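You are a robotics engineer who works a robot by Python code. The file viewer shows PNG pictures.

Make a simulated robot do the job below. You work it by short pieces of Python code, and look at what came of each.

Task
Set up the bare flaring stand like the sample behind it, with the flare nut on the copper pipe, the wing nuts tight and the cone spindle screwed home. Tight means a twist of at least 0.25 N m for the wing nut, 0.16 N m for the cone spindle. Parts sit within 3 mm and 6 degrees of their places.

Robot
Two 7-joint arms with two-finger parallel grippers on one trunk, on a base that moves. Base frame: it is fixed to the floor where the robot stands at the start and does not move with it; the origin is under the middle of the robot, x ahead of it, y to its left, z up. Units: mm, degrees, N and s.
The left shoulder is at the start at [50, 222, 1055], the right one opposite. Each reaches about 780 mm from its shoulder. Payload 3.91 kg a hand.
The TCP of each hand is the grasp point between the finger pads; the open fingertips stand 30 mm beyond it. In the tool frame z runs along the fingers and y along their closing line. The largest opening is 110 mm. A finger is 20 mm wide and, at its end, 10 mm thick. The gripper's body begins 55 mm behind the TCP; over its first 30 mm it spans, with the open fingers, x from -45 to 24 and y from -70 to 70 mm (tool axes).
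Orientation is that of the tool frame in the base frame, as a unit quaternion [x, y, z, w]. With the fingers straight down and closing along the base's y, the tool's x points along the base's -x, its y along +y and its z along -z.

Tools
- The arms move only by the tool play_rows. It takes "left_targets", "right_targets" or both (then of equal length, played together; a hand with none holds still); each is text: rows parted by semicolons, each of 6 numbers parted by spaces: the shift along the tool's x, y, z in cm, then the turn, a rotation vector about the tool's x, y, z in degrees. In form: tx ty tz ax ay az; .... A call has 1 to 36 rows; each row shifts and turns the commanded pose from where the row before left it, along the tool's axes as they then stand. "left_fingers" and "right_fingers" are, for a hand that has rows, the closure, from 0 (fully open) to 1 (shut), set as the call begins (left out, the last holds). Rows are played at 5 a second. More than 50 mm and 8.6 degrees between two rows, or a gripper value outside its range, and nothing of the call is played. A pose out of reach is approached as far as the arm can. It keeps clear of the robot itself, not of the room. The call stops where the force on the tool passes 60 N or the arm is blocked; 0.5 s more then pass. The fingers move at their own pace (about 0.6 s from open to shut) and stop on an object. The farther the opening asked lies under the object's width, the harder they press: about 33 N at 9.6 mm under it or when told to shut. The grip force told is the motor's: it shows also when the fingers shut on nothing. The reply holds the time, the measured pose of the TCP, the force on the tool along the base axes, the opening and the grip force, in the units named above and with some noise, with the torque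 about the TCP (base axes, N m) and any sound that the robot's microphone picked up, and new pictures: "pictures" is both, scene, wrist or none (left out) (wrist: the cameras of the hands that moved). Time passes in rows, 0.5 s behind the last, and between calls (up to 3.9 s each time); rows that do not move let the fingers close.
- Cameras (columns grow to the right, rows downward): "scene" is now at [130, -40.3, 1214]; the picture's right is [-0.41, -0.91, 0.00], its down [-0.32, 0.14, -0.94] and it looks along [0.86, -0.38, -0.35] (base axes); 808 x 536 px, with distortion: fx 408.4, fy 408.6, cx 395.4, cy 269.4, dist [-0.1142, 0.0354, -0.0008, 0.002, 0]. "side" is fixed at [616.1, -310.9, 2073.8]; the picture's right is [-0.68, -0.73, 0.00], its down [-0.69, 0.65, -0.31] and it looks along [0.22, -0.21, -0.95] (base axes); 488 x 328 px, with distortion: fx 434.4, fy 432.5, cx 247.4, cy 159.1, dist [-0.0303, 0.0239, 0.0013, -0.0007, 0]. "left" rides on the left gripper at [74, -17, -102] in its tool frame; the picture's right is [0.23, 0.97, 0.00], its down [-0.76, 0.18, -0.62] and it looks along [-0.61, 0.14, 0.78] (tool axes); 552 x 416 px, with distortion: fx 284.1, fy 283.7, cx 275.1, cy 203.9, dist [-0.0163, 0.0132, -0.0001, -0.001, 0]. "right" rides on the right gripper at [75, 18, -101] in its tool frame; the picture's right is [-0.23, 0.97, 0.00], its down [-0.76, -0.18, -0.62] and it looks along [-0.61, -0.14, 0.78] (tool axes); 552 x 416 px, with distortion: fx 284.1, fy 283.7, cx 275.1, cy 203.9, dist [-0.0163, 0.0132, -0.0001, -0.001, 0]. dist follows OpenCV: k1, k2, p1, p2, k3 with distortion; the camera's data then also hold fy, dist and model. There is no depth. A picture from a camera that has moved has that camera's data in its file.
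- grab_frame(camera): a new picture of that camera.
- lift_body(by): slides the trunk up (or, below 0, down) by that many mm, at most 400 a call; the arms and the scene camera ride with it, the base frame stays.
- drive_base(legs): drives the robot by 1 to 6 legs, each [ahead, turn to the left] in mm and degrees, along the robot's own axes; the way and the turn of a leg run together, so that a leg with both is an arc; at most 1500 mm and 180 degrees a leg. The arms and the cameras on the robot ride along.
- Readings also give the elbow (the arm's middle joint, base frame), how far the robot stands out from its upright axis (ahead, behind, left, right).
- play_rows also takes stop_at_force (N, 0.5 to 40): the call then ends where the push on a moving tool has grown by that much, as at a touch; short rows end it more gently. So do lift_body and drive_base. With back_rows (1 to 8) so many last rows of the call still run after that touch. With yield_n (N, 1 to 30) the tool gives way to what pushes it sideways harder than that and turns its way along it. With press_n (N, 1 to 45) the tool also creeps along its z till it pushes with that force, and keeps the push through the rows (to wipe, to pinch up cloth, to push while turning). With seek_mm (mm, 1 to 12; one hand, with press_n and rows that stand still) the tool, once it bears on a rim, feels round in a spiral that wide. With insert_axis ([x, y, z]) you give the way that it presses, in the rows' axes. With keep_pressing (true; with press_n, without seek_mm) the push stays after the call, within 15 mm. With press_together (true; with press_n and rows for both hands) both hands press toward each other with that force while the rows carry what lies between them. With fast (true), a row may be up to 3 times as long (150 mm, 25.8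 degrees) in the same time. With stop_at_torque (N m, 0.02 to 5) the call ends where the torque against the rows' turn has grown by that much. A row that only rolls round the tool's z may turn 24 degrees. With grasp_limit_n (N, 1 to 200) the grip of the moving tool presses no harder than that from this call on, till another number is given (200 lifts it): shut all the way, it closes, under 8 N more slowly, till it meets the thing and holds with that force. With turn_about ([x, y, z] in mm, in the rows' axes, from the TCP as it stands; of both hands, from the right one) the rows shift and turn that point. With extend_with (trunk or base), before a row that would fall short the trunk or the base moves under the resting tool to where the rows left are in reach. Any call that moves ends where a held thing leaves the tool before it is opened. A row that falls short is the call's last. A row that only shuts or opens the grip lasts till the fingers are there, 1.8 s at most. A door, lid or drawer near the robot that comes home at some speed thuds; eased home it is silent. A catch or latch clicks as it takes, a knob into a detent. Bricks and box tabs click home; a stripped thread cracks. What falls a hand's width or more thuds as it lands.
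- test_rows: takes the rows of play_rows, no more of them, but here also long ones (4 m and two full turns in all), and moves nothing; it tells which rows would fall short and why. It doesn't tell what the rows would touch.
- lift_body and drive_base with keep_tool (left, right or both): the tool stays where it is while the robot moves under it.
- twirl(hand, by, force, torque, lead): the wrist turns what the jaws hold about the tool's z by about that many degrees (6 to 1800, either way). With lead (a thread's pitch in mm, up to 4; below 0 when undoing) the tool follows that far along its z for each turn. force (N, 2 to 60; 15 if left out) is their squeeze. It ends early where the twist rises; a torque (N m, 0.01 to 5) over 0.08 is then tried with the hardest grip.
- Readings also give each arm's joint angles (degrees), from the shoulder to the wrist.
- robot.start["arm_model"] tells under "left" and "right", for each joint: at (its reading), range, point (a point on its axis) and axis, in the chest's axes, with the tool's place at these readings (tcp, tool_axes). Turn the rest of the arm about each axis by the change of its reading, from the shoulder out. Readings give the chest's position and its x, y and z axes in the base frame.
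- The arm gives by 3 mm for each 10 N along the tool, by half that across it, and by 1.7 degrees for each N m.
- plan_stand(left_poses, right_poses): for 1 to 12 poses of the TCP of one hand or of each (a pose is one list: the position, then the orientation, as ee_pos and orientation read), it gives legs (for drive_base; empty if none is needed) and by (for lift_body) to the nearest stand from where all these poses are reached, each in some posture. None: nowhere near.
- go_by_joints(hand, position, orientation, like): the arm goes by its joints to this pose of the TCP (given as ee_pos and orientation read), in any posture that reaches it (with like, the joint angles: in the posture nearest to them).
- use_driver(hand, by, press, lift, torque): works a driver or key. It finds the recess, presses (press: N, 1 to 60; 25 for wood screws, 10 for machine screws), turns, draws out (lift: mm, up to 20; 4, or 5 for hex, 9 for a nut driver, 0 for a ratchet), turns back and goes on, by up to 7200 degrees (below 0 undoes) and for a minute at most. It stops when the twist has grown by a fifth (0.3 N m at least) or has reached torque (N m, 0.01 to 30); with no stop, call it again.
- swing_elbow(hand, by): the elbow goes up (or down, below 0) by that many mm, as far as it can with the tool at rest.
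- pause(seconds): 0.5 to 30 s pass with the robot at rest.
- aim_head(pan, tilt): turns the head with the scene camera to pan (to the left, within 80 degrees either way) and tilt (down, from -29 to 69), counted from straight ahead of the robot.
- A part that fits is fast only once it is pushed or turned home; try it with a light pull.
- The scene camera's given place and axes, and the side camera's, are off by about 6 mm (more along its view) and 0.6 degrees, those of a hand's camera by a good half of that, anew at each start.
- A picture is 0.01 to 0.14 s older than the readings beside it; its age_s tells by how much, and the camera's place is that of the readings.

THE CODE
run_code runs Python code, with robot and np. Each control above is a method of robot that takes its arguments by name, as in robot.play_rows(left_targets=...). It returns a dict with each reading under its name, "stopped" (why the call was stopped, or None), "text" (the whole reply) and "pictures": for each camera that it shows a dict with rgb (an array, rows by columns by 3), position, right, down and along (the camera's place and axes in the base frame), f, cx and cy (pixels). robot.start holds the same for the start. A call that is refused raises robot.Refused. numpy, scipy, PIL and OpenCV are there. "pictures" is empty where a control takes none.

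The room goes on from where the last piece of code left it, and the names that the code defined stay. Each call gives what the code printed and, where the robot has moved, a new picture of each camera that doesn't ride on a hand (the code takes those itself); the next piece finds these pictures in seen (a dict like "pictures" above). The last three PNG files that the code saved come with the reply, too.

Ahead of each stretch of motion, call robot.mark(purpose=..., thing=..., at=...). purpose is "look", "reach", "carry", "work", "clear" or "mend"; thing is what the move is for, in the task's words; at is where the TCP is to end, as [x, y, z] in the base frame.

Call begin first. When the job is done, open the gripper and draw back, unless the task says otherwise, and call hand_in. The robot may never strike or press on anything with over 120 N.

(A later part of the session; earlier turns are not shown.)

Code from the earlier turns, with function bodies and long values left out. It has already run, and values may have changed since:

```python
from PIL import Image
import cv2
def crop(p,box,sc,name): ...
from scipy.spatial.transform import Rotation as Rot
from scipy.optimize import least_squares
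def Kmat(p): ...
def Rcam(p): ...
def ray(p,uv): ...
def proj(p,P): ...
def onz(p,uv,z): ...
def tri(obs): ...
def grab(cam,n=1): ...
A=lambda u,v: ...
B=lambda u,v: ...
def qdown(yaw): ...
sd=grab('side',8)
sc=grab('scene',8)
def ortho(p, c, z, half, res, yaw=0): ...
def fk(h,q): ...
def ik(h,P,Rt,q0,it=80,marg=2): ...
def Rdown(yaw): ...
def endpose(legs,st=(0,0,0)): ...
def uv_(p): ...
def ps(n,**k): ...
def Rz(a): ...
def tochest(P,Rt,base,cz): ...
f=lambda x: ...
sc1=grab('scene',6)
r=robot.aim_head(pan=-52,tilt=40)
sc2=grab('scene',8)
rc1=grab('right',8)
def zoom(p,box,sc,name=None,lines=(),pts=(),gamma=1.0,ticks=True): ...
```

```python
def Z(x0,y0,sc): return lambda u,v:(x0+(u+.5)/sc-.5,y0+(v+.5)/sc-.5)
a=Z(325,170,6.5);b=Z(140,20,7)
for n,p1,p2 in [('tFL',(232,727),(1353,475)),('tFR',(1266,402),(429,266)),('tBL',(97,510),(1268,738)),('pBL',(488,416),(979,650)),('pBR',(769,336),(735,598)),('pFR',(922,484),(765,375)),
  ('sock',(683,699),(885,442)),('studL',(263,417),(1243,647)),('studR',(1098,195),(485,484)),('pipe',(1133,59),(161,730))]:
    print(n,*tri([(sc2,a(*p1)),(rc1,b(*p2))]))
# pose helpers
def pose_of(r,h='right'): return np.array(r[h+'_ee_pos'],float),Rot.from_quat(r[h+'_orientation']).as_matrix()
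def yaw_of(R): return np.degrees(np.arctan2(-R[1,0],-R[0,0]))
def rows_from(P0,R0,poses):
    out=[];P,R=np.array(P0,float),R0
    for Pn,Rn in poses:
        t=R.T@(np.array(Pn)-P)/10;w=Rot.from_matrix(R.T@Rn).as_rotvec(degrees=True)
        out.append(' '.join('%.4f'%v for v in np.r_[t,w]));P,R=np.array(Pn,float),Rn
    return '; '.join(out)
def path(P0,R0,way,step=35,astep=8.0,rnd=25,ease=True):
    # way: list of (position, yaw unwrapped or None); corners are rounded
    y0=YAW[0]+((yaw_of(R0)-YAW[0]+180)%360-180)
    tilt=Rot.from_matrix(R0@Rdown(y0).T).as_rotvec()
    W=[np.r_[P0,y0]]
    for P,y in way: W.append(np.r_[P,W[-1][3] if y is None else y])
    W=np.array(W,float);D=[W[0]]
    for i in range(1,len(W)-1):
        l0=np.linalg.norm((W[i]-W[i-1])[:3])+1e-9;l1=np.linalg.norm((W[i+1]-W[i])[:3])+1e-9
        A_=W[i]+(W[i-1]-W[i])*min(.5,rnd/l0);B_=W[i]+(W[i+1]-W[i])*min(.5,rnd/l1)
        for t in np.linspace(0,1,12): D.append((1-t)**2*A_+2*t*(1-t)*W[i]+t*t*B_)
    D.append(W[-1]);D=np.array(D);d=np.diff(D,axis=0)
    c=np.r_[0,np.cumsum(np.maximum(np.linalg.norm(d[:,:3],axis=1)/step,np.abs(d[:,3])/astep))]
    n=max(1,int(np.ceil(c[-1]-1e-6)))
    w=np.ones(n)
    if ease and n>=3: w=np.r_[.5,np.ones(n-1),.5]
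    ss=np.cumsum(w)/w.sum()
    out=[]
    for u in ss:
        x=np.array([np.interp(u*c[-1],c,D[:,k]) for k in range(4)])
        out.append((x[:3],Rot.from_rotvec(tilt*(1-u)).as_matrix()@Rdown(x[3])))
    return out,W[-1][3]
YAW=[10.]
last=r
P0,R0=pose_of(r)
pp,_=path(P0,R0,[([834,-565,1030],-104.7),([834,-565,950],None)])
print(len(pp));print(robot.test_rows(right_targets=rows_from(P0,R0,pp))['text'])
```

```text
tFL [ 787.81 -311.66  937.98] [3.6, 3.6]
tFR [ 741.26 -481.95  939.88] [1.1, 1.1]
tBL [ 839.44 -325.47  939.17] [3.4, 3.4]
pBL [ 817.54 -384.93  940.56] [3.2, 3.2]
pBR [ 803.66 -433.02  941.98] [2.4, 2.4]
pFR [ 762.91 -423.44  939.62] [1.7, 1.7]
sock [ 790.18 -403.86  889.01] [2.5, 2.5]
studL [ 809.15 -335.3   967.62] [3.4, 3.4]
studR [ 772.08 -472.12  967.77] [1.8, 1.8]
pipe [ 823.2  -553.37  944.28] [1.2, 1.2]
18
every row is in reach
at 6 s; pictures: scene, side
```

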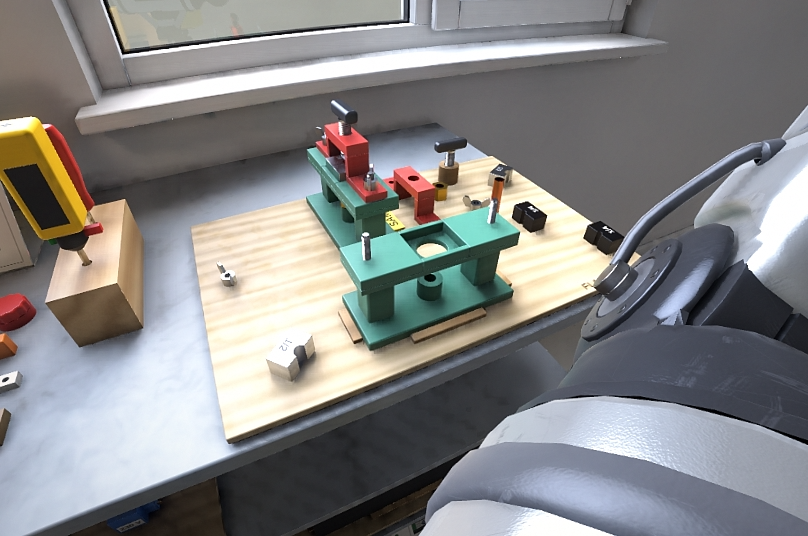

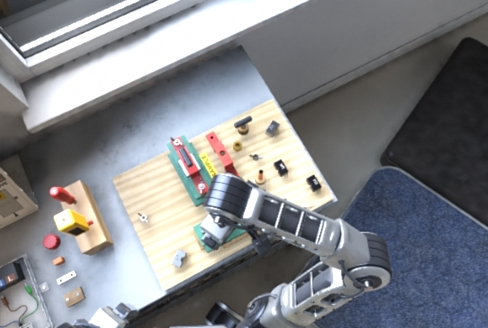

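```python
LOG=[]
def brief(r):
    P,R=pose_of(r);tl=np.degrees(R[:2,2])
    print('t',r['clock'],'P',P,'yaw %.2f'%yaw_of(R),'tilt',tl,'F',r['right_wrist_force'],'T',r['right_ft_torque'],'w',r['right_grip_width'],'gf',r['right_grip_force'],'\n   q',r['right_joint angles'],'chest',r['chest position'],'stop',r['stopped'])
    known=('clock','left_','right_ee','right_ori','right_wrist_force:','right_ft_torque:','right_grip','right_joint','right_elbow','trunk travel','robot x','stands out','chest','head pan')
    for l in r['text'].split('\n'):
        if not l.startswith(known): print('   |',l)
def done(r,quiet=False):
    global last
    last=r;LOG.append(r)
    if not quiet: brief(r)
    return r
def go(way,width=None,step=35,astep=8.0,rnd=25,hold=0,test=False,ease=True,quiet=False,**k):
    P0,R0=pose_of(last);pp,y=path(P0,R0,way,step,astep,rnd,ease);pp=pp+[pp[-1]]*hold
    rows=rows_from(P0,R0,pp)
    if test: print(len(pp),robot.test_rows(right_targets=rows)['text']);return
    if width is not None: k['right_fingers']=float(np.clip(1-width/110,0,1))
    r=robot.play_rows(right_targets=rows,**k);YAW[0]=y
    return done(r,quiet)
def fingers(width,n=1,**k):
    return done(robot.play_rows(right_targets='; '.join(['0 0 0 0 0 0']*n),right_fingers=float(np.clip(1-width/110,0,1)),**k))
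def mark(p,t,at): robot.mark(purpose=p,thing=t,at=[float(v) for v in at])
def snap(cam='right',n=6):
    p=grab(cam,n);p['tool']=pose_of(last);p['w']=last['right_grip_width'];p['cam']=cam;p['r']=last;del p['reads'];return p
rc1.update(tool=pose_of(last),w=110.2,cam='right');sc2['cam']='scene';sc1['cam']='scene';sc['cam']='scene';sd['cam']='side'
mark('reach','copper pipe',[825,-556,960])
go([([775,-445,1140],-95)],width=40)
rc2=snap();sc3=snap('scene')
go([([825,-556,1045],-104.7),([825,-556,1005],None)])
rc3=snap();sc4=snap('scene')
zoom(rc2,(0,0,552,300),2.8,'a.png');zoom(rc3,(0,0,552,300),2.8,'b.png')
for p in (rc1,rc2,rc3):
    P,R=p['tool'];print(R.T@(p['position']-P),(Rcam(p)@R).round(4).tolist())
```

```text
t 9.6 P [ 775.6 -444.1 1140.8] yaw -94.94 tilt [-0.08  0.08] F [-0.1, 0.1, -0.1] T [-0.02, -0.01, -0.01] w 40.2 gf 0.2 
   q [26.5, 136.6, -3.3, 106.7, -40.7, 102.0, -65.2] chest [459.0, -101.9, 1055.3] stop None
   | right joints allow a turn about the tool's z of: [240.0, -120.0]
t 11.5 P [ 825.  -559.5 1005.4] yaw -104.63 tilt [-0.02 -0.16] F [0.5, 0.1, -0.1] T [-0.01, -0.01, -0.01] w 40.2 gf 0.0 
   q [29.0, 123.0, -29.5, 102.9, -61.6, 87.3, -69.0] chest [459.2, -101.7, 1055.3] stop None
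   | right joints allow a turn about the tool's z of: [260.0, -110.0]
[  74.05   15.3  -100.45] [[-0.2291, 0.9734, 0.0011], [-0.7618, -0.1785, -0.6229], [-0.606, -0.1435, 0.7824]]
[  73.74   18.78 -101.73] [[-0.2281, 0.9736, -0.0001], [-0.7613, -0.1785, -0.6233], [-0.607, -0.1421, 0.782]]
[  75.28   17.1  -100.61] [[-0.2286, 0.9735, 0.0009], [-0.7607, -0.178, -0.6241], [-0.6074, -0.1434, 0.7813]]
at 11 s; pictures: scene, side, a.png, b.png
```

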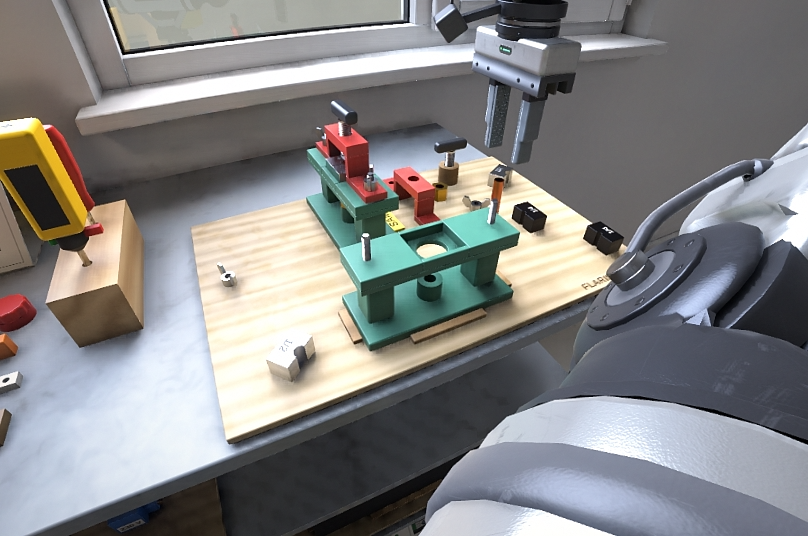

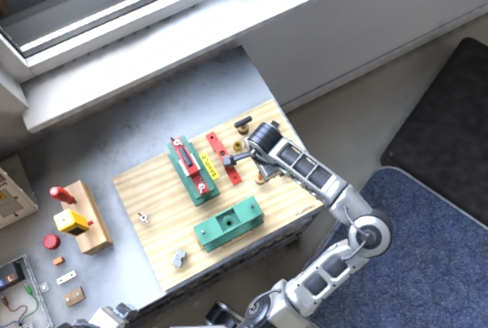

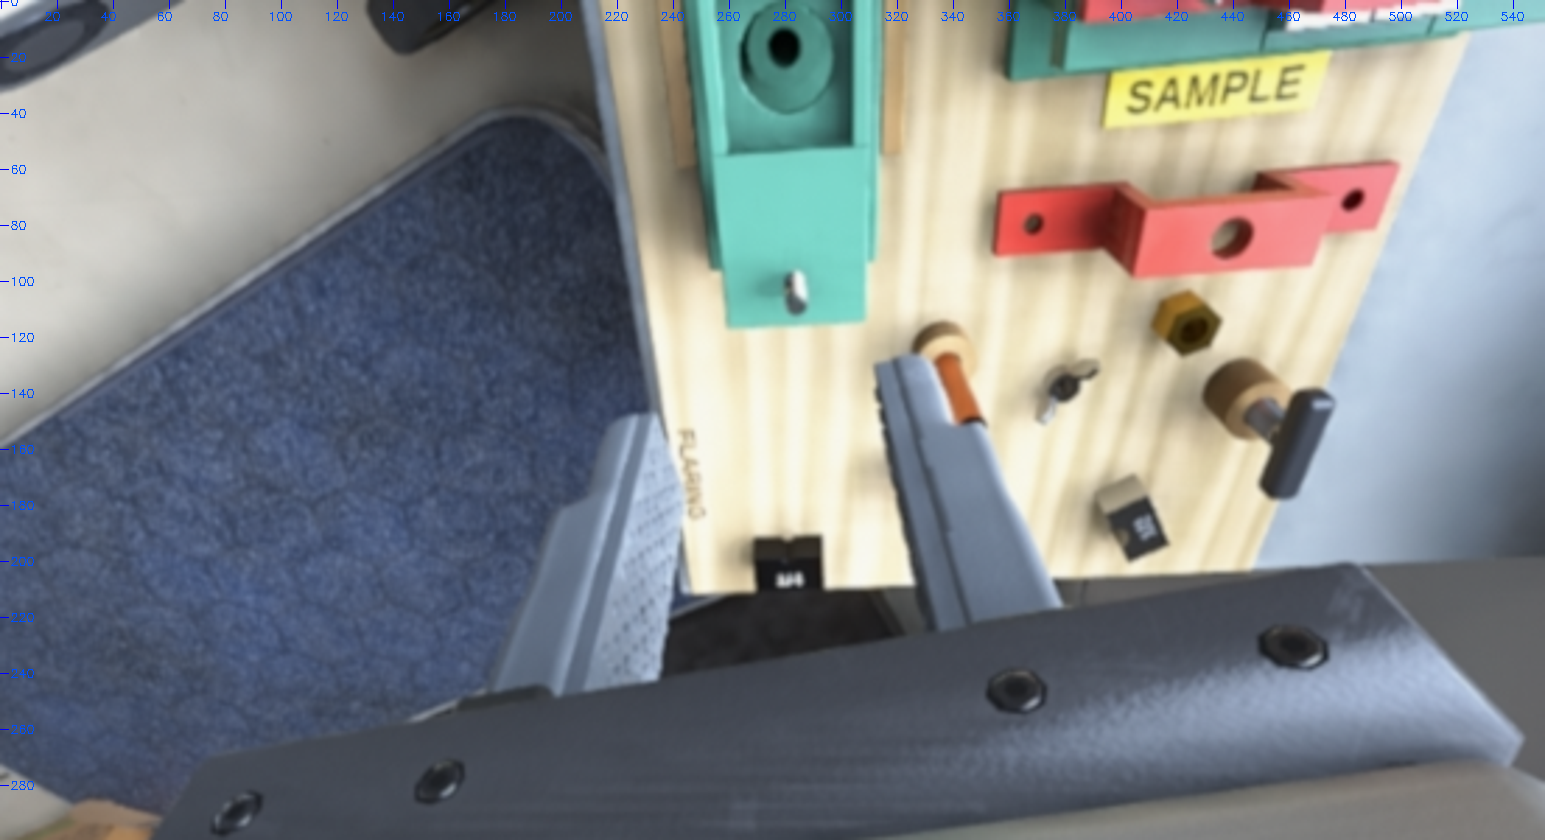

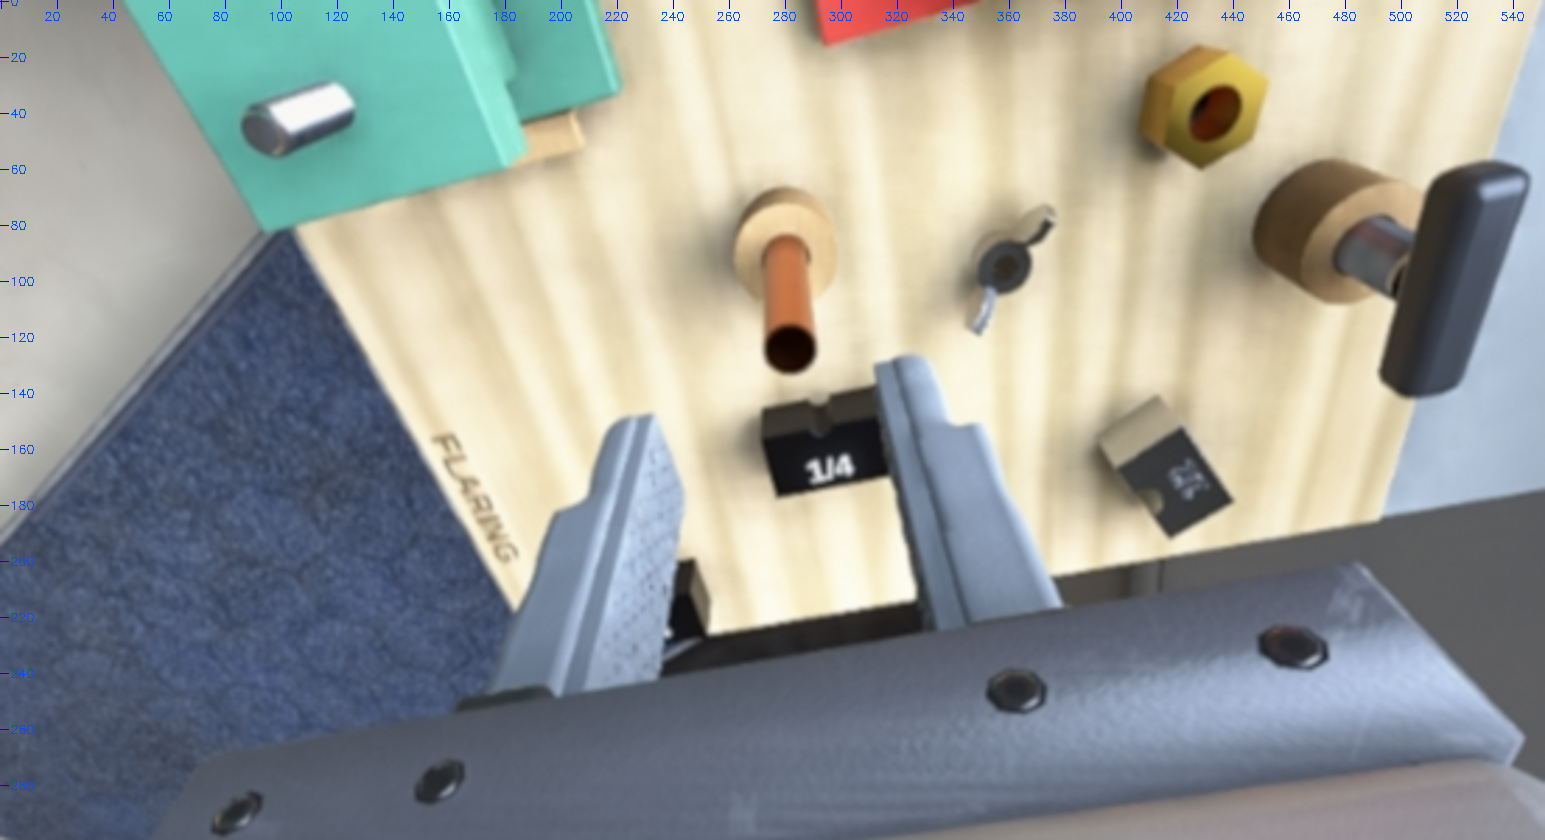

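```python
done(robot.pause(seconds=0.5))
rc3b=snap();sc4b=snap('scene')
P,R=rc3b['tool'];print(R.T@(rc3b['position']-P))
def shift(a,b,box):
    x0,y0,x1,y1=box;g=lambda p:cv2.cvtColor(p['rgb'],cv2.COLOR_RGB2GRAY).astype(np.float32)[y0:y1,x0:x1]
    W=np.eye(2,3,dtype=np.float32);cc,W=cv2.findTransformECC(g(a),g(b),W,cv2.MOTION_TRANSLATION,(3,100,1e-6),None,1);return W[:,2]
print(shift(rc3,rc3b,(255,60,305,140)),shift(sc4,sc4b,(470,20,580,165)),shift(sc2,sc4b,(330,200,520,350)),shift(sc2,sc3,(330,200,520,350)))
for p in (sc2,sc3,sc4,sc4b): print(p['position'],p['along']*100)
def fkw(r):
    p,R,_,_=fk('right',r['right_joint angles']);Rc=np.array(r['chest axes']).T
    return Rc@p+r['chest position']
for r_ in [r]+LOG: print(fkw(r_)-r_['right_ee_pos'])
zoom(rc2,(235,0,510,215),5.5,'a.png',gamma=.8);zoom(sc4b,(420,0,600,230),5.5,'b.png',gamma=.8);zoom(rc1,(90,110,310,215),7,'c.png',gamma=.8)
```

```text
t 12.0 P [ 825.  -559.2 1005.5] yaw -104.54 tilt [-0.11 -0.23] F [0.4, -0.4, 0.1] T [0.04, -0.03, 0.01] w 40.2 gf 0.0 
   q [28.9, 123.0, -29.4, 103.0, -61.5, 87.3, -69.0] chest [459.2, -101.8, 1055.3] stop None
   | right_mean force: [0.16, 0.34, -0.22]
[  75.09   17.1  -100.65]
[0.17 0.49] [-0.26  0.08] [0.02 0.49] [-0.01 -0.41]
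[ 565.8 -153.4 1181.4] [ 57.47 -50.63 -64.3 ]
[ 565.8 -153.4 1180.9] [ 57.46 -50.62 -64.31]
[ 565.8 -153.4 1182.2] [ 57.47 -50.63 -64.3 ]
[ 565.8 -153.4 1182.2] [ 57.47 -50.63 -64.3 ]
[ 0.38 -0.68  0.53]
[-0.01 -1.04  0.34]
[ 0.65  0.34 -1.12]
[ 0.63  0.92 -1.39]
at 12 s; pictures: scene, side, a.png, b.png, c.png
```

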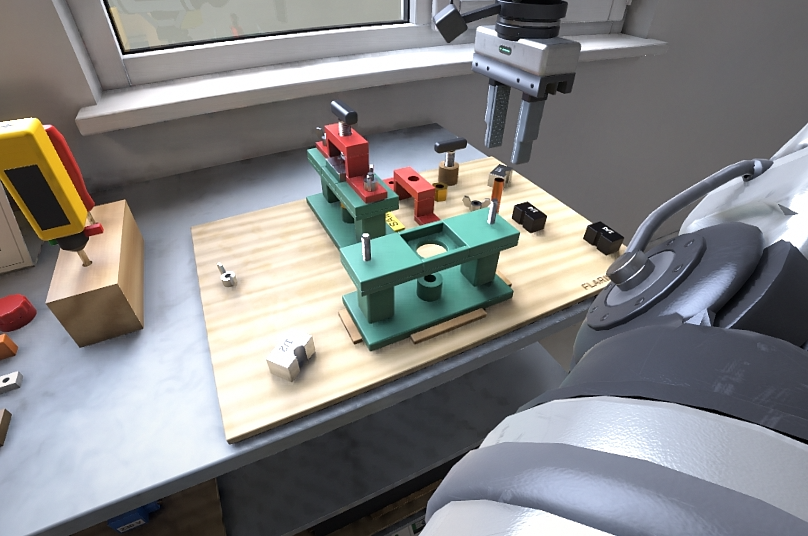

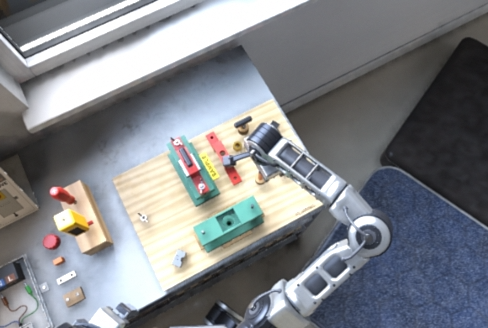

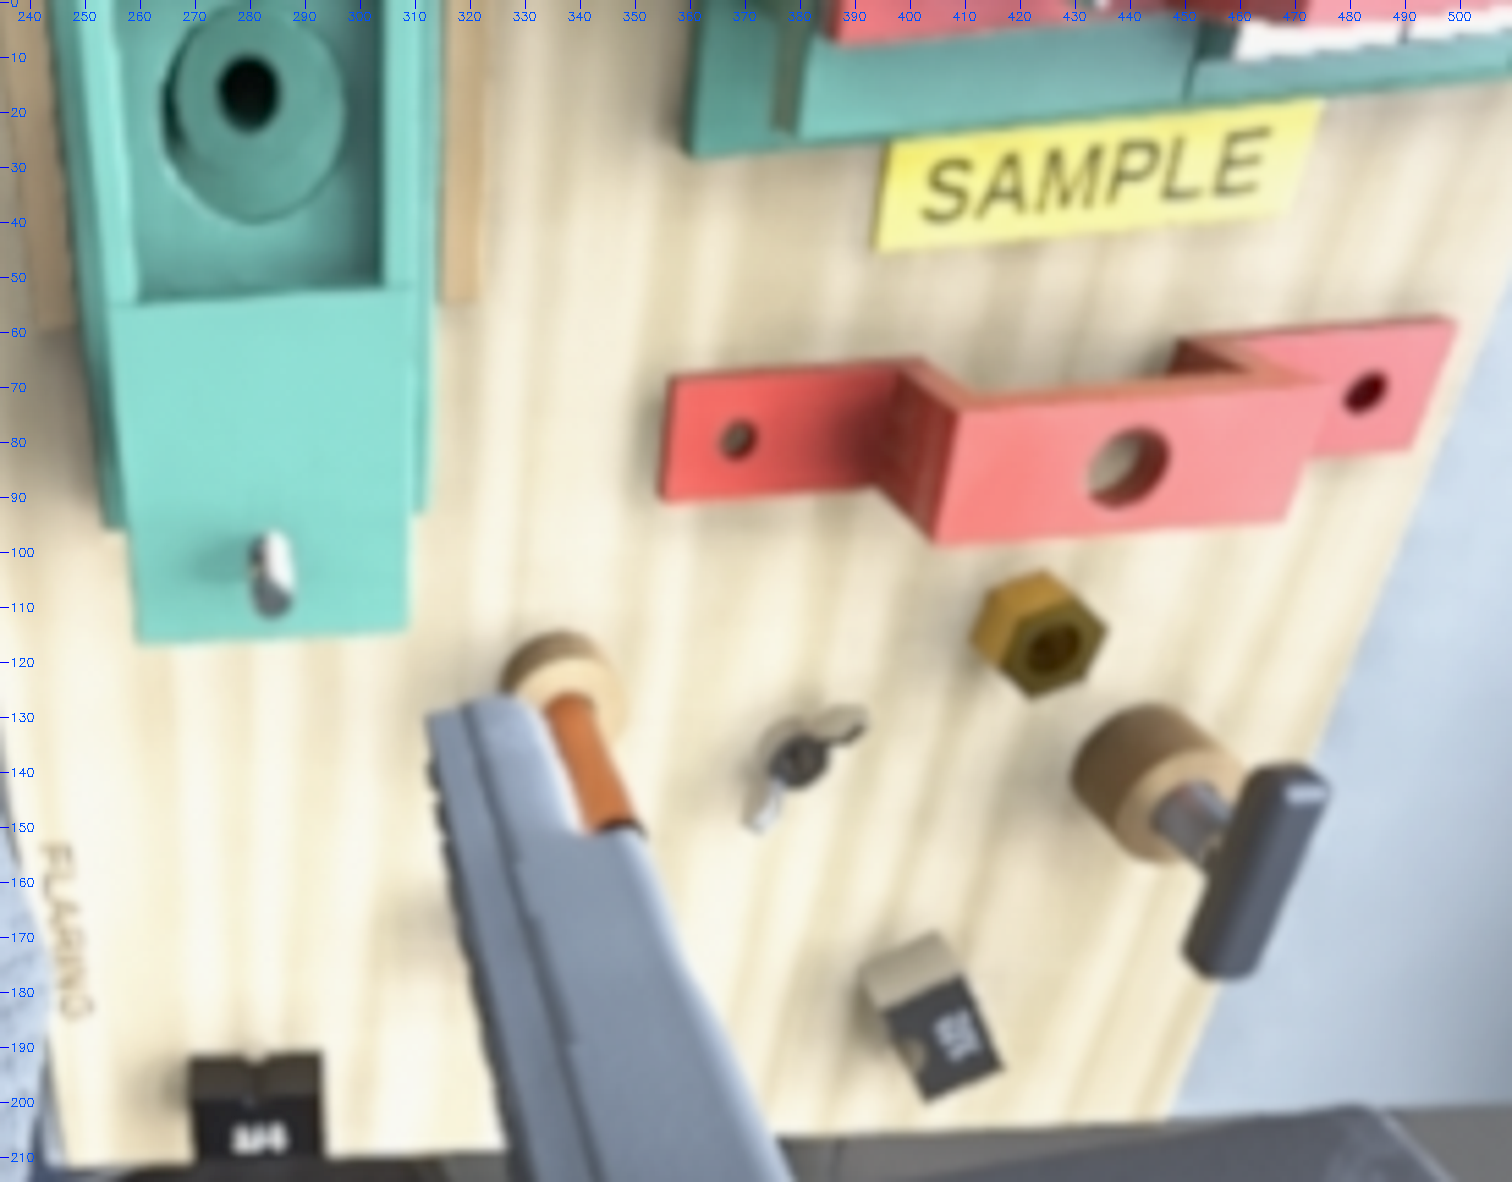

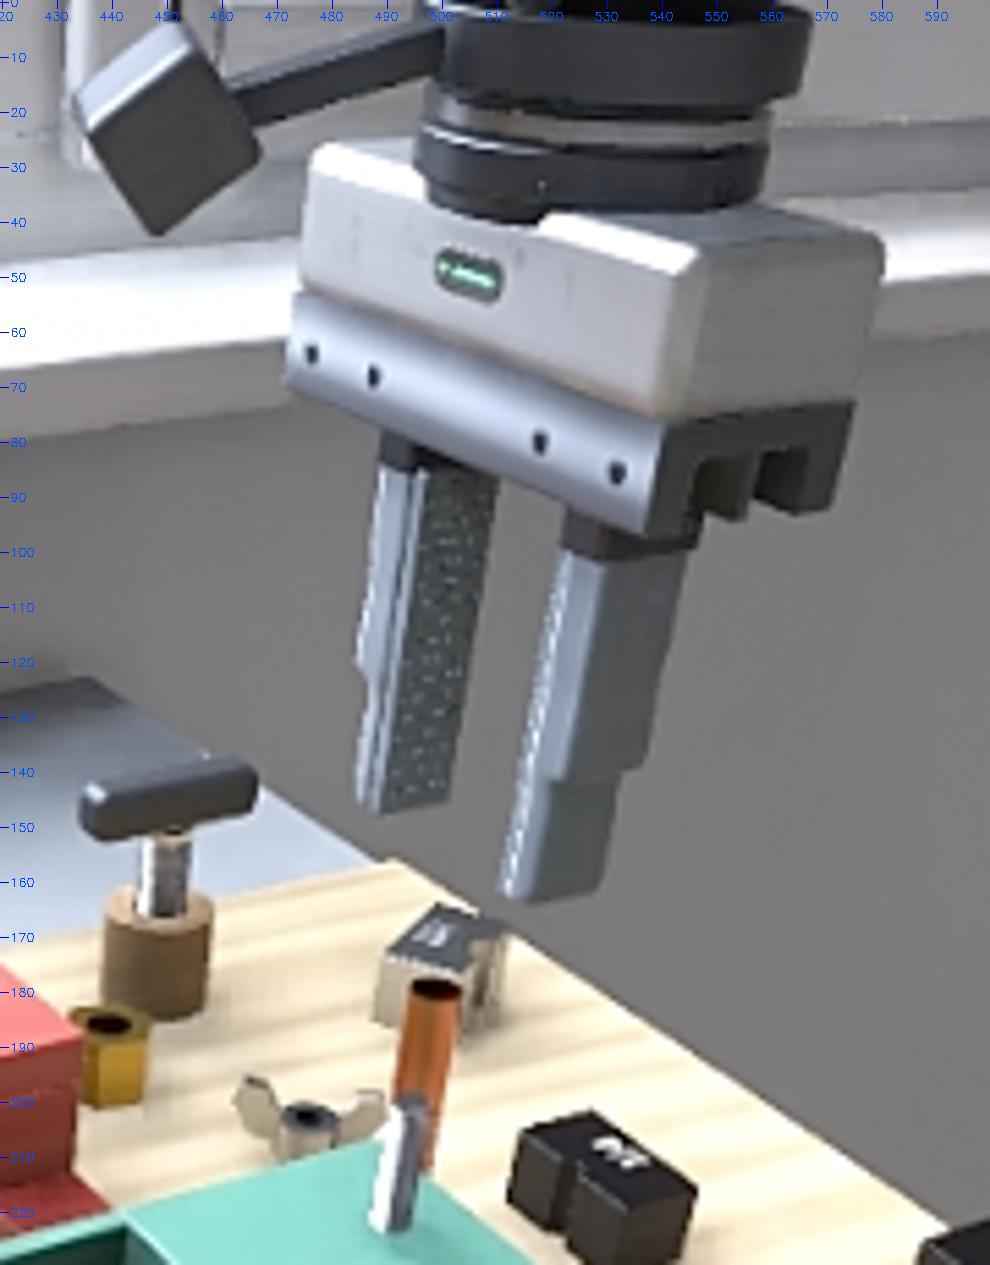

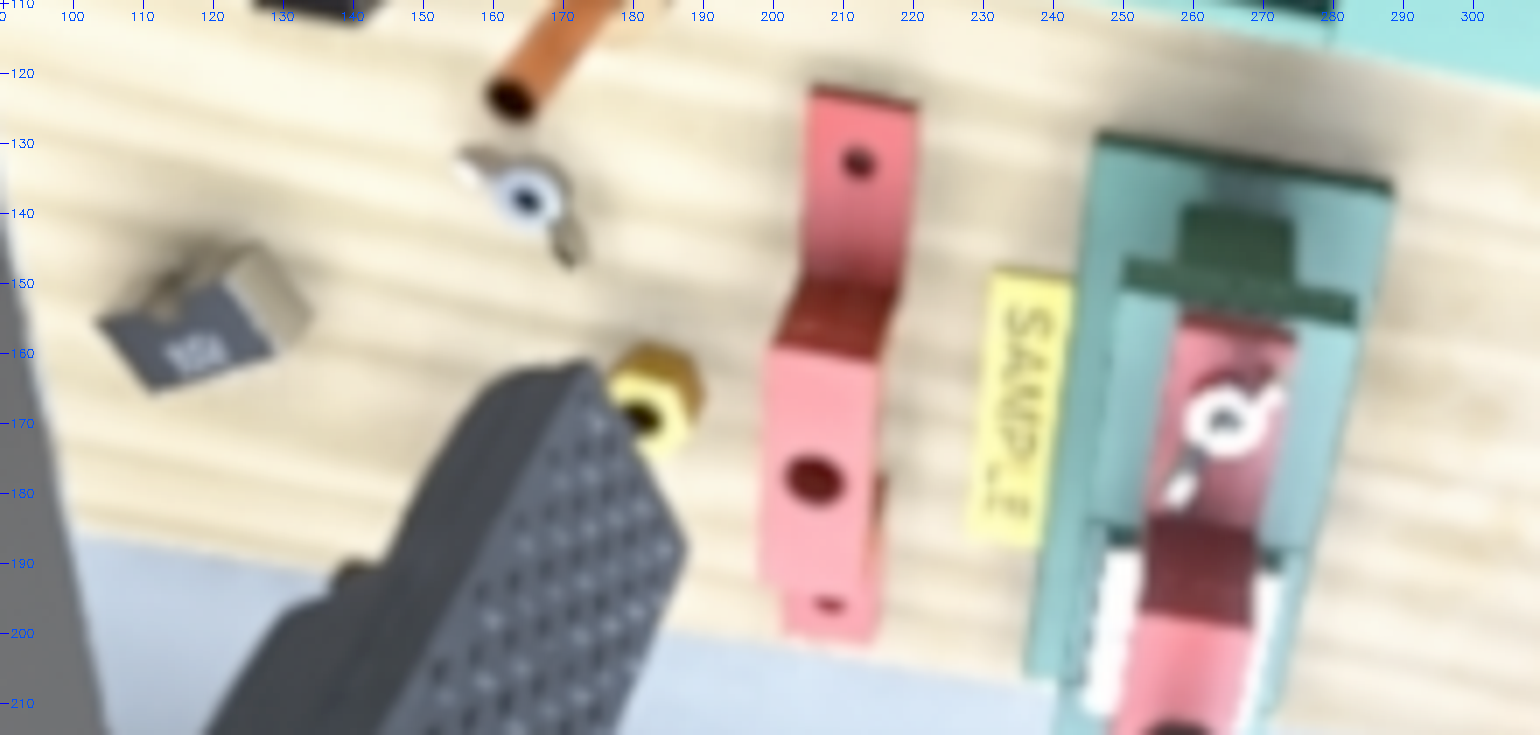

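```python
zoom(rc3b,(60,0,330,215),5.5,'a.png',gamma=.8);zoom(rc3b,(290,0,552,215),5.5,'b.png',gamma=.8);zoom(rc3b,(60,205,500,310),3.5,'c.png',gamma=.6)
```

```text
at 12 s; pictures: a.png, b.png, c.png
```

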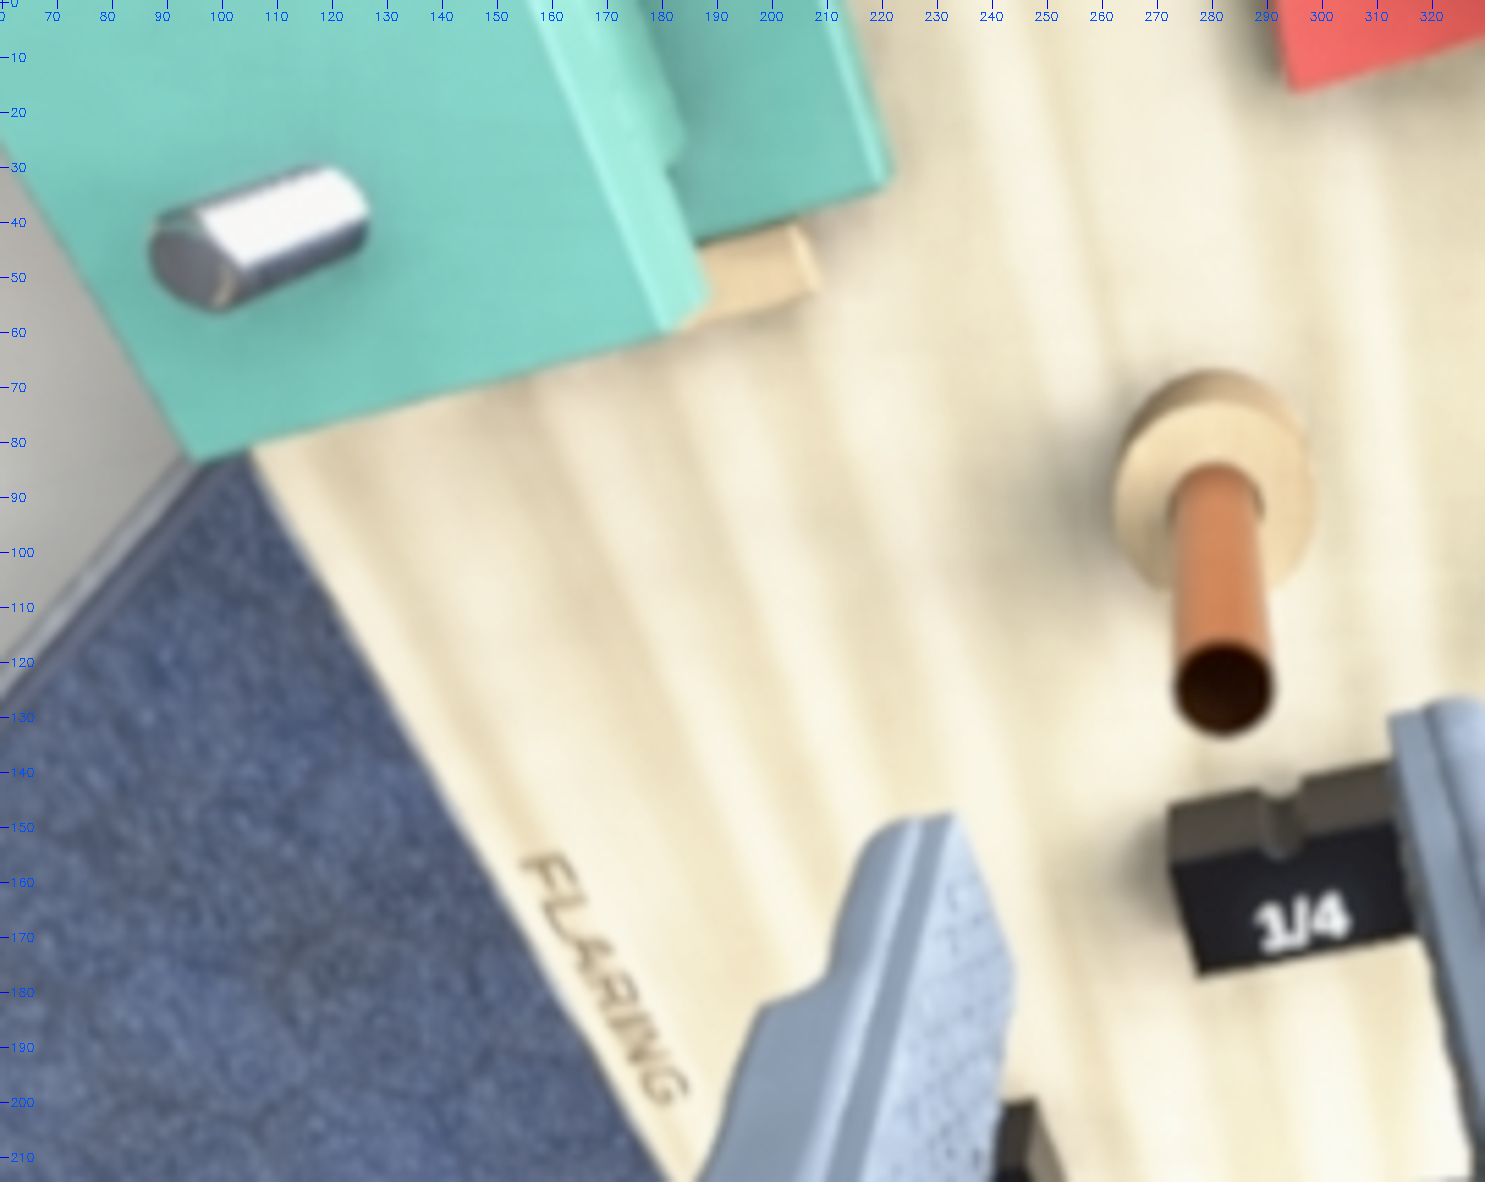

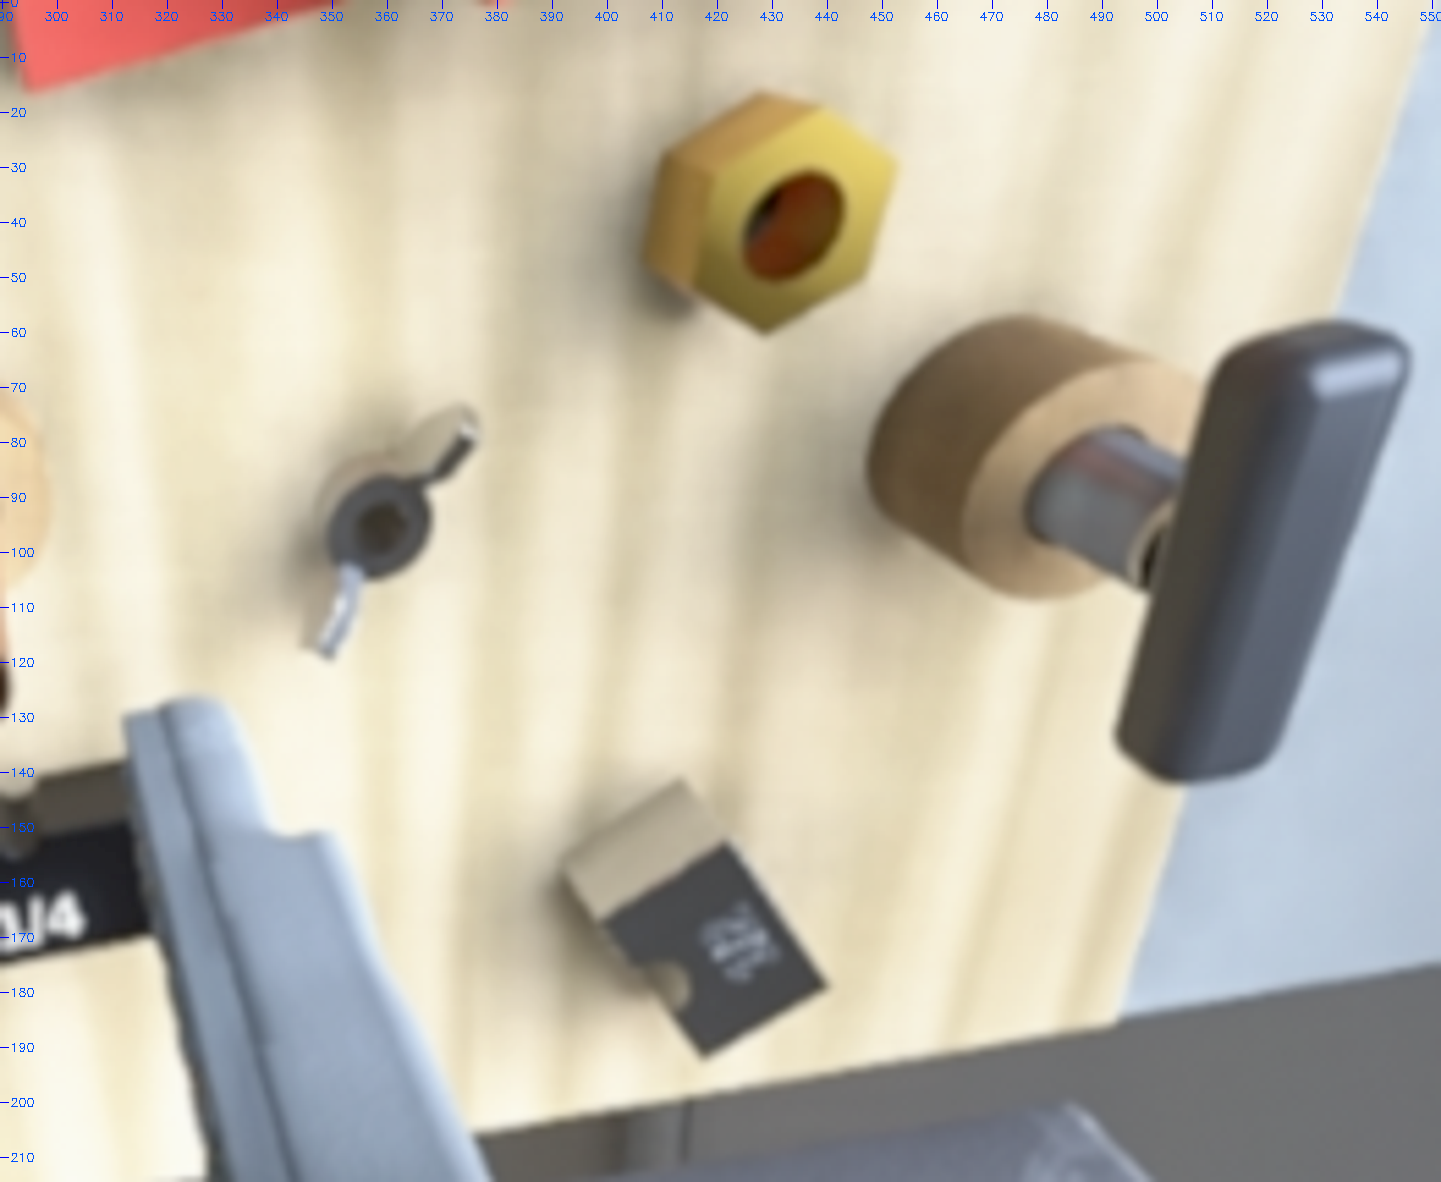

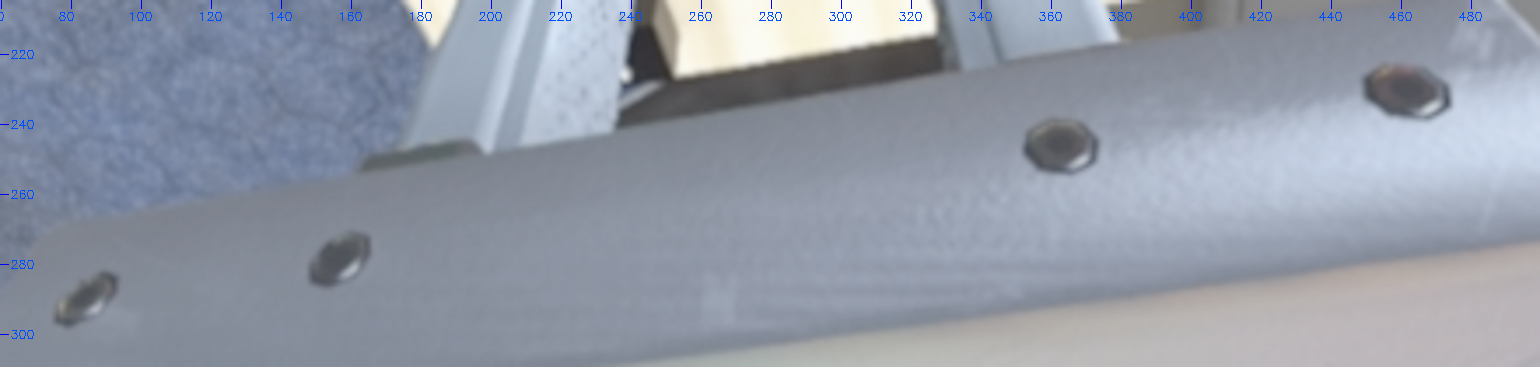

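```python
a=Z(325,170,6.5);b=Z(140,20,7);c=Z(90,110,7);d=Z(235,0,5.5);e=Z(60,0,5.5);f_=Z(290,0,5.5);g=Z(420,0,5.5);h=Z(380,125,8);k_=Z(60,205,3.5);m=Z(0,0,2.5);n2=Z(0,0,2)
VW={'rc1':rc1,'rc2':rc2,'rc3':rc3b,'sc2':sc2,'sc4':sc4b}
OBS={
'tFL':{'sc2':a(232,727),'rc1':b(1353,475)},
'tFR':{'sc2':a(1266,402),'rc1':b(429,266),'rc2':d(136,645),'rc3':e(193,464)},
'tBL':{'sc2':a(97,510),'rc1':b(1268,738)},
'tBR':{'rc1':b(413,556),'rc2':d(409,630),'rc3':e(665,333)},
'pBL':{'sc2':a(488,416),'rc1':b(979,650)},
'pBR':{'sc2':a(769,336),'rc1':b(735,598),'rc2':d(383,288),'sc4':g(128,1210)},
'pFR':{'sc2':a(922,484),'rc1':b(765,375),'rc2':d(137,303)},
'sock':{'sc2':a(683,699),'rc1':b(885,442),'rc2':d(249,93)},
'studL':{'sc2':a(263,417),'rc1':b(1243,647)},
'studR':{'sc2':a(1098,195),'rc1':b(485,484),'rc2':d(272,598),'rc3':e(186,267)},
'pipe':{'sc2':a(1133,59),'rc1':b(161,730),'rc3':e(1224,690),'sc4':g(435,989)},
'yH':{'sc2':h(267,426),'rc1':c(815,480),'rc2':d(1128,467)},
'yN':{'rc1':c(858,163),'rc2':d(738,440)},
'yF':{'sc2':h(90,457),'rc1':c(829,604),'rc2':d(1366,392)},
'yNR':{'rc1':c(809,97),'rc2':d(667,504),'rc3':e(1293,95)},
'yTNR':{'sc2':h(441,506),'rc1':c(770,346),'rc2':d(935,548)},
'yTNL':{'sc2':h(305,538),'rc1':c(877,362),'rc2':d(961,411)},
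'yTFR':{'sc2':h(237,327),'rc2':d(1284,520)},
'nut':{'sc2':h(481,485),'rc1':c(640,419),'rc2':d(1055,648),'rc3':f_(794,226),'sc4':g(108,1024)},
'wR':{'sc2':h(767,621),'rc1':c(527,200),'rc2':d(800,762),'rc3':f_(380,527),'sc4':g(307,1117)},
'd1':{'rc1':c(94,320),'rc2':d(926,1104),'rc3':f_(703,1060),'sc2':h(1066,347)},
'd2':{'rc1':c(152,394),'rc2':d(1005,1068),'rc3':f_(830,987),'sc2':h(960,311)},
'd3':{'rc1':c(277,353),'rc2':d(958,976),'rc3':f_(724,841),'sc2':h(878,379)},
'bBR':{'sc2':h(897,245),'rc2':d(1167,1121),'rc3':f_(1115,1023),'sc4':g(395,857)},
'bFL':{'sc2':n2(456,880),'rc1':m(1060,155)},
'k1':{'sc2':h(1337,724),'rc3':e(1197,979),'sc4':g(698,1188)},
}
# tool features: (function of shape parameters, view, pixel)
TF=[(lambda s:[s[0],-20.1,30],'rc3',e(955,811)),(lambda s:[-s[0],-20.1,30],'rc3',e(1017,968)),(lambda s:[s[0],20.1,30],'rc3',e(1386,716)),
(lambda s:[s[0],-55.1,30],'rc1',c(586,359)),(lambda s:[-s[0],-55.1,30],'rc1',c(689,545)),(lambda s:[s[0],55.1,30],'rc1',m(954,287)),(lambda s:[-s[0],55.1,30],'rc1',m(955,370)),
(lambda s:[s[0],20.1,30],'sc4',g(382,815)),(lambda s:[-s[0],20.1,30],'sc4',g(449,801)),(lambda s:[s[0],-20.1,30],'sc4',g(498,893))]
for sg,i,p1,p2 in [(-1,3,(87,298),(617,471)),(-1,2,(340,259),(540,440)),(1,2,(1061,145),(373,375)),(1,3,(1408,91),(311,354))]:
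    fn=(lambda s,sg=sg,i=i:[s[1],sg*s[i],s[4]]);TF+=[(fn,'rc3',k_(*p1)),(fn,'sc4',g(*p2))]
M0p=np.array([75,18,-101.]);M0R=Rot.from_matrix(np.mean([Rcam(p)@p['tool'][1] for p in (rc1,rc2,rc3b)],0)).as_matrix()
rv=lambda w:Rot.from_rotvec(np.radians(w)).as_matrix()
def withpose(p,pos,Rc):
    q=dict(p);q['position']=pos;q['right'],q['down'],q['along']=Rc;return q
def toolpose(p,d): return p['tool'][0]+d[:3],rv(d[3:])@p['tool'][1]
def camof(p,MH,MS,d=np.zeros(6)):
    if p['cam']=='right':
        P,R=toolpose(p,d);return withpose(p,P+R@(M0p+MH[:3]),rv(MH[3:])@M0R@R.T)
    Rc=Rot.from_matrix(Rcam(p)).as_matrix()
    return withpose(p,p['position']+Rc.T@MS[:3]+d[:3],rv(MS[3:])@Rc@rv(d[3:]).T)
names=list(OBS);vn=list(VW)
X0=np.array([tri([(VW[v],uv) for v,uv in OBS[n].items()])[0] for n in names])
def unpack(x): return x[:6],x[6:12],x[12:17],x[17:17+6*len(vn)].reshape(-1,6),x[17+6*len(vn):].reshape(-1,3)
def res(x,sp,show=False):
    MH,MS,sh,D,X=unpack(x);C={v:camof(VW[v],MH,MS,D[i]) for i,v in enumerate(vn)};out=[]
    for n,P in zip(names,X):
        rr={v:(proj(C[v],P)[0]-uv) for v,uv in OBS[n].items()};out+=[q/.35 for q in rr.values()]
        if show: print(n,P,{v:q.round(1).tolist() for v,q in rr.items()})
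    for fn,v,uv in TF:
        tv='rc3' if v=='sc4' else v;P,R=toolpose(VW[tv],D[vn.index(tv)]);q=proj(C[v],P+R@np.array(fn(sh)))[0]-uv;out.append(q/.6)
        if show: print('  tool',v,np.array(fn(sh)),q)
    out+=[MH/[3,3,3,.3,.3,.3],MS/[5,5,8,.5,.5,.5],[(sh[0]-10)/1]]
    for i,v in enumerate(vn): out.append(D[i]/([sp]*3+[.1]*3 if v[0]=='r' else [.2]*3+[.02]*3))
    return np.concatenate(out)
for sp in (.25,1.5):
    sol=least_squares(res,np.r_[np.zeros(12),10,22,25,48,-63,np.zeros(6*len(vn)),X0.ravel()],args=(sp,),loss='soft_l1')
    MH,MS,sh,D,X=unpack(sol.x);print('sp',sp,'cost',sol.cost,'MH',MH,'MS',MS,sh);print(D)
res(sol.x,sp,True)
for v in ('rc1','rc2','rc3'):
    P,R=VW[v]['tool'];print(v,VW[v]['position']-(P+R@M0p))
```

```text
sp 0.25 cost 48.848862563928144 MH [-2.72 -0.72 -4.72  0.11  0.32 -0.25] MS [ 2.67 -0.46  6.11  0.26  0.06  0.32] [  9.26  22.36  25.14  45.83 -62.41]
[[-0.01 -0.1  -0.   -0.14  0.03  0.05]
 [ 0.02 -0.18  0.02 -0.07  0.01 -0.01]
 [-0.01  1.75 -0.02  0.02 -0.05 -0.22]
 [-0.02 -0.02  0.03  0.   -0.   -0.  ]
 [ 0.02  0.02 -0.03 -0.    0.    0.  ]]
sp 1.5 cost 39.52472854063083 MH [-3.13 -0.98 -4.36  0.03  0.24 -0.2 ] MS [ 3.78 -2.71  7.86  0.35  0.21  0.31] [  9.23  22.3   24.96  45.52 -62.25]
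[[ 0.68 -0.68 -0.6  -0.04 -0.02  0.07]
 [-0.19 -0.37 -0.27  0.01  0.02  0.01]
 [-0.49  3.44  0.92  0.01 -0.02 -0.18]
 [-0.01 -0.03  0.05 -0.   -0.   -0.  ]
 [ 0.01  0.02 -0.05  0.    0.    0.  ]]
tFL [ 789.11 -312.7   939.11] {'sc2': [0.1, 0.0], 'rc1': [0.1, 0.1]}
tFR [ 743.44 -483.23  938.79] {'sc2': [0.3, -0.1], 'rc1': [-0.2, -0.3], 'rc2': [0.6, 0.0], 'rc3': [-0.0, -0.3]}
tBL [ 841.44 -326.89  938.67] {'sc2': [-0.1, -0.1], 'rc1': [-0.2, -0.2]}
tBR [ 795.78 -497.21  938.72] {'rc1': [0.2, 0.3], 'rc2': [-0.2, -0.1], 'rc3': [0.0, 0.1]}
pBL [ 820.   -386.14  939.54] {'sc2': [0.2, 0.1], 'rc1': [0.2, 0.2]}
pBR [ 806.96 -435.09  940.44] {'sc2': [0.1, -0.5], 'rc1': [-0.4, 0.5], 'rc2': [-0.1, -0.4], 'sc4': [0.1, 1.6]}
pFR [ 764.98 -424.33  939.06] {'sc2': [-0.2, -0.1], 'rc1': [-0.2, -0.3], 'rc2': [0.0, -0.0]}
sock [ 792.47 -405.07  888.48] {'sc2': [-0.0, 0.0], 'rc1': [-0.1, 0.2], 'rc2': [-0.1, 0.0]}
studL [ 811.   -336.42  967.4 ] {'sc2': [-0.0, -0.0], 'rc1': [-0.0, -0.1]}
studR [ 774.32 -473.29  966.27] {'sc2': [0.6, -0.1], 'rc1': [0.3, -0.3], 'rc2': [0.2, 0.4], 'rc3': [0.0, -0.2]}
pipe [ 828.13 -557.44  939.35] {'sc2': [-0.1, 0.2], 'rc1': [0.2, -0.0], 'rc3': [0.0, 0.1], 'sc4': [0.0, -0.1]}
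yH [ 948.14 -524.81  903.59] {'sc2': [0.0, 0.0], 'rc1': [0.0, -0.0], 'rc2': [0.0, 0.0]}
yN [ 879.28 -507.64  863.32] {'rc1': [0.0, -0.0], 'rc2': [0.0, 0.0]}
yF [1016.97 -542.24  863.43] {'sc2': [0.1, -0.0], 'rc1': [0.1, -0.3], 'rc2': [0.2, 0.0]}
yNR [ 861.12 -517.03  863.51] {'rc1': [-0.3, -0.1], 'rc2': [-0.1, 0.1], 'rc3': [0.1, -0.2]}
yTNR [ 909.06 -529.44  902.42] {'sc2': [0.1, -0.1], 'rc1': [-0.6, 0.0], 'rc2': [-0.0, -0.5]}
yTNL [ 915.06 -502.47  903.33] {'sc2': [-0.1, 0.1], 'rc1': [0.1, 0.3], 'rc2': [-0.2, 0.2]}
yTFR [ 979.95 -546.66  904.1 ] {'sc2': [-0.0, -0.0], 'rc2': [-0.0, 0.0]}
nut [ 944.9  -577.63  874.18] {'sc2': [-0.6, 0.1], 'rc1': [0.2, -0.1], 'rc2': [-0.0, 0.3], 'rc3': [-0.0, 0.1], 'sc4': [-0.1, -0.1]}
wR [ 884.44 -593.37  865.65] {'sc2': [0.1, 0.1], 'rc1': [0.3, 0.2], 'rc2': [0.1, -0.0], 'rc3': [-0.0, 0.1], 'sc4': [0.1, -0.0]}
d1 [ 906.73 -713.01  875.49] {'rc1': [-0.3, -0.2], 'rc2': [-0.3, 0.1], 'rc3': [0.1, -0.3], 'sc2': [-0.1, -0.2]}
d2 [ 929.84 -706.4   876.33] {'rc1': [-0.1, 0.2], 'rc2': [0.1, 0.4], 'rc3': [-0.2, -0.0], 'sc2': [-0.4, 0.1]}
d3 [ 917.94 -665.62  878.39] {'rc1': [0.5, 0.1], 'rc2': [0.5, -0.4], 'rc3': [-0.1, 0.4], 'sc2': [0.4, 0.1]}
bBR [ 985.97 -762.3   855.23] {'sc2': [0.1, -0.1], 'rc2': [-0.2, -0.2], 'rc3': [0.2, -0.1], 'sc4': [0.4, 0.0]}
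bFL [ 782.   -159.23  854.03] {'sc2': [-0.1, -0.0], 'rc1': [-0.1, -0.1]}
k1 [ 787.33 -628.09  876.65] {'sc2': [-0.1, 0.1], 'rc3': [-0.0, 0.1], 'sc4': [-0.0, -0.0]}
  tool rc3 [  9.23 -20.1   30.  ] [ 1.48 -0.14]
  tool rc3 [ -9.23 -20.1   30.  ] [0.67 0.09]
  tool rc3 [ 9.23 20.1  30.  ] [-1.17  0.35]
  tool rc1 [  9.23 -55.1   30.  ] [ 0.24 -0.31]
  tool rc1 [ -9.23 -55.1   30.  ] [-0.24  0.06]
  tool rc1 [ 9.23 55.1  30.  ] [-0.    0.01]
  tool rc1 [-9.23 55.1  30.  ] [-0.09  0.04]
  tool sc4 [ 9.23 20.1  30.  ] [-0.35 -0.04]
  tool sc4 [-9.23 20.1  30.  ] [-0.35 -0.09]
  tool sc4 [  9.23 -20.1   30.  ] [-0.31 -0.93]
  tool rc3 [ 22.3  -45.52 -62.25] [-0.24  0.16]
  tool sc4 [ 22.3  -45.52 -62.25] [-0.14  0.39]
  tool rc3 [ 22.3  -24.96 -62.25] [ 0.09 -0.01]
  tool sc4 [ 22.3  -24.96 -62.25] [-0.13  0.39]
  tool rc3 [ 22.3   24.96 -62.25] [0.11 0.2 ]
  tool sc4 [ 22.3   24.96 -62.25] [-0.06  0.23]
  tool rc3 [ 22.3   45.52 -62.25] [-0.2  -0.13]
  tool sc4 [ 22.3   45.52 -62.25] [ 0.07 -0.29]
rc1 [ 1.43 -2.48 -0.55]
rc2 [ 0.67 -1.32  0.73]
rc3 [-0.85  0.32 -0.35]
at 12 s; pictures: none, as the robot has not moved
```

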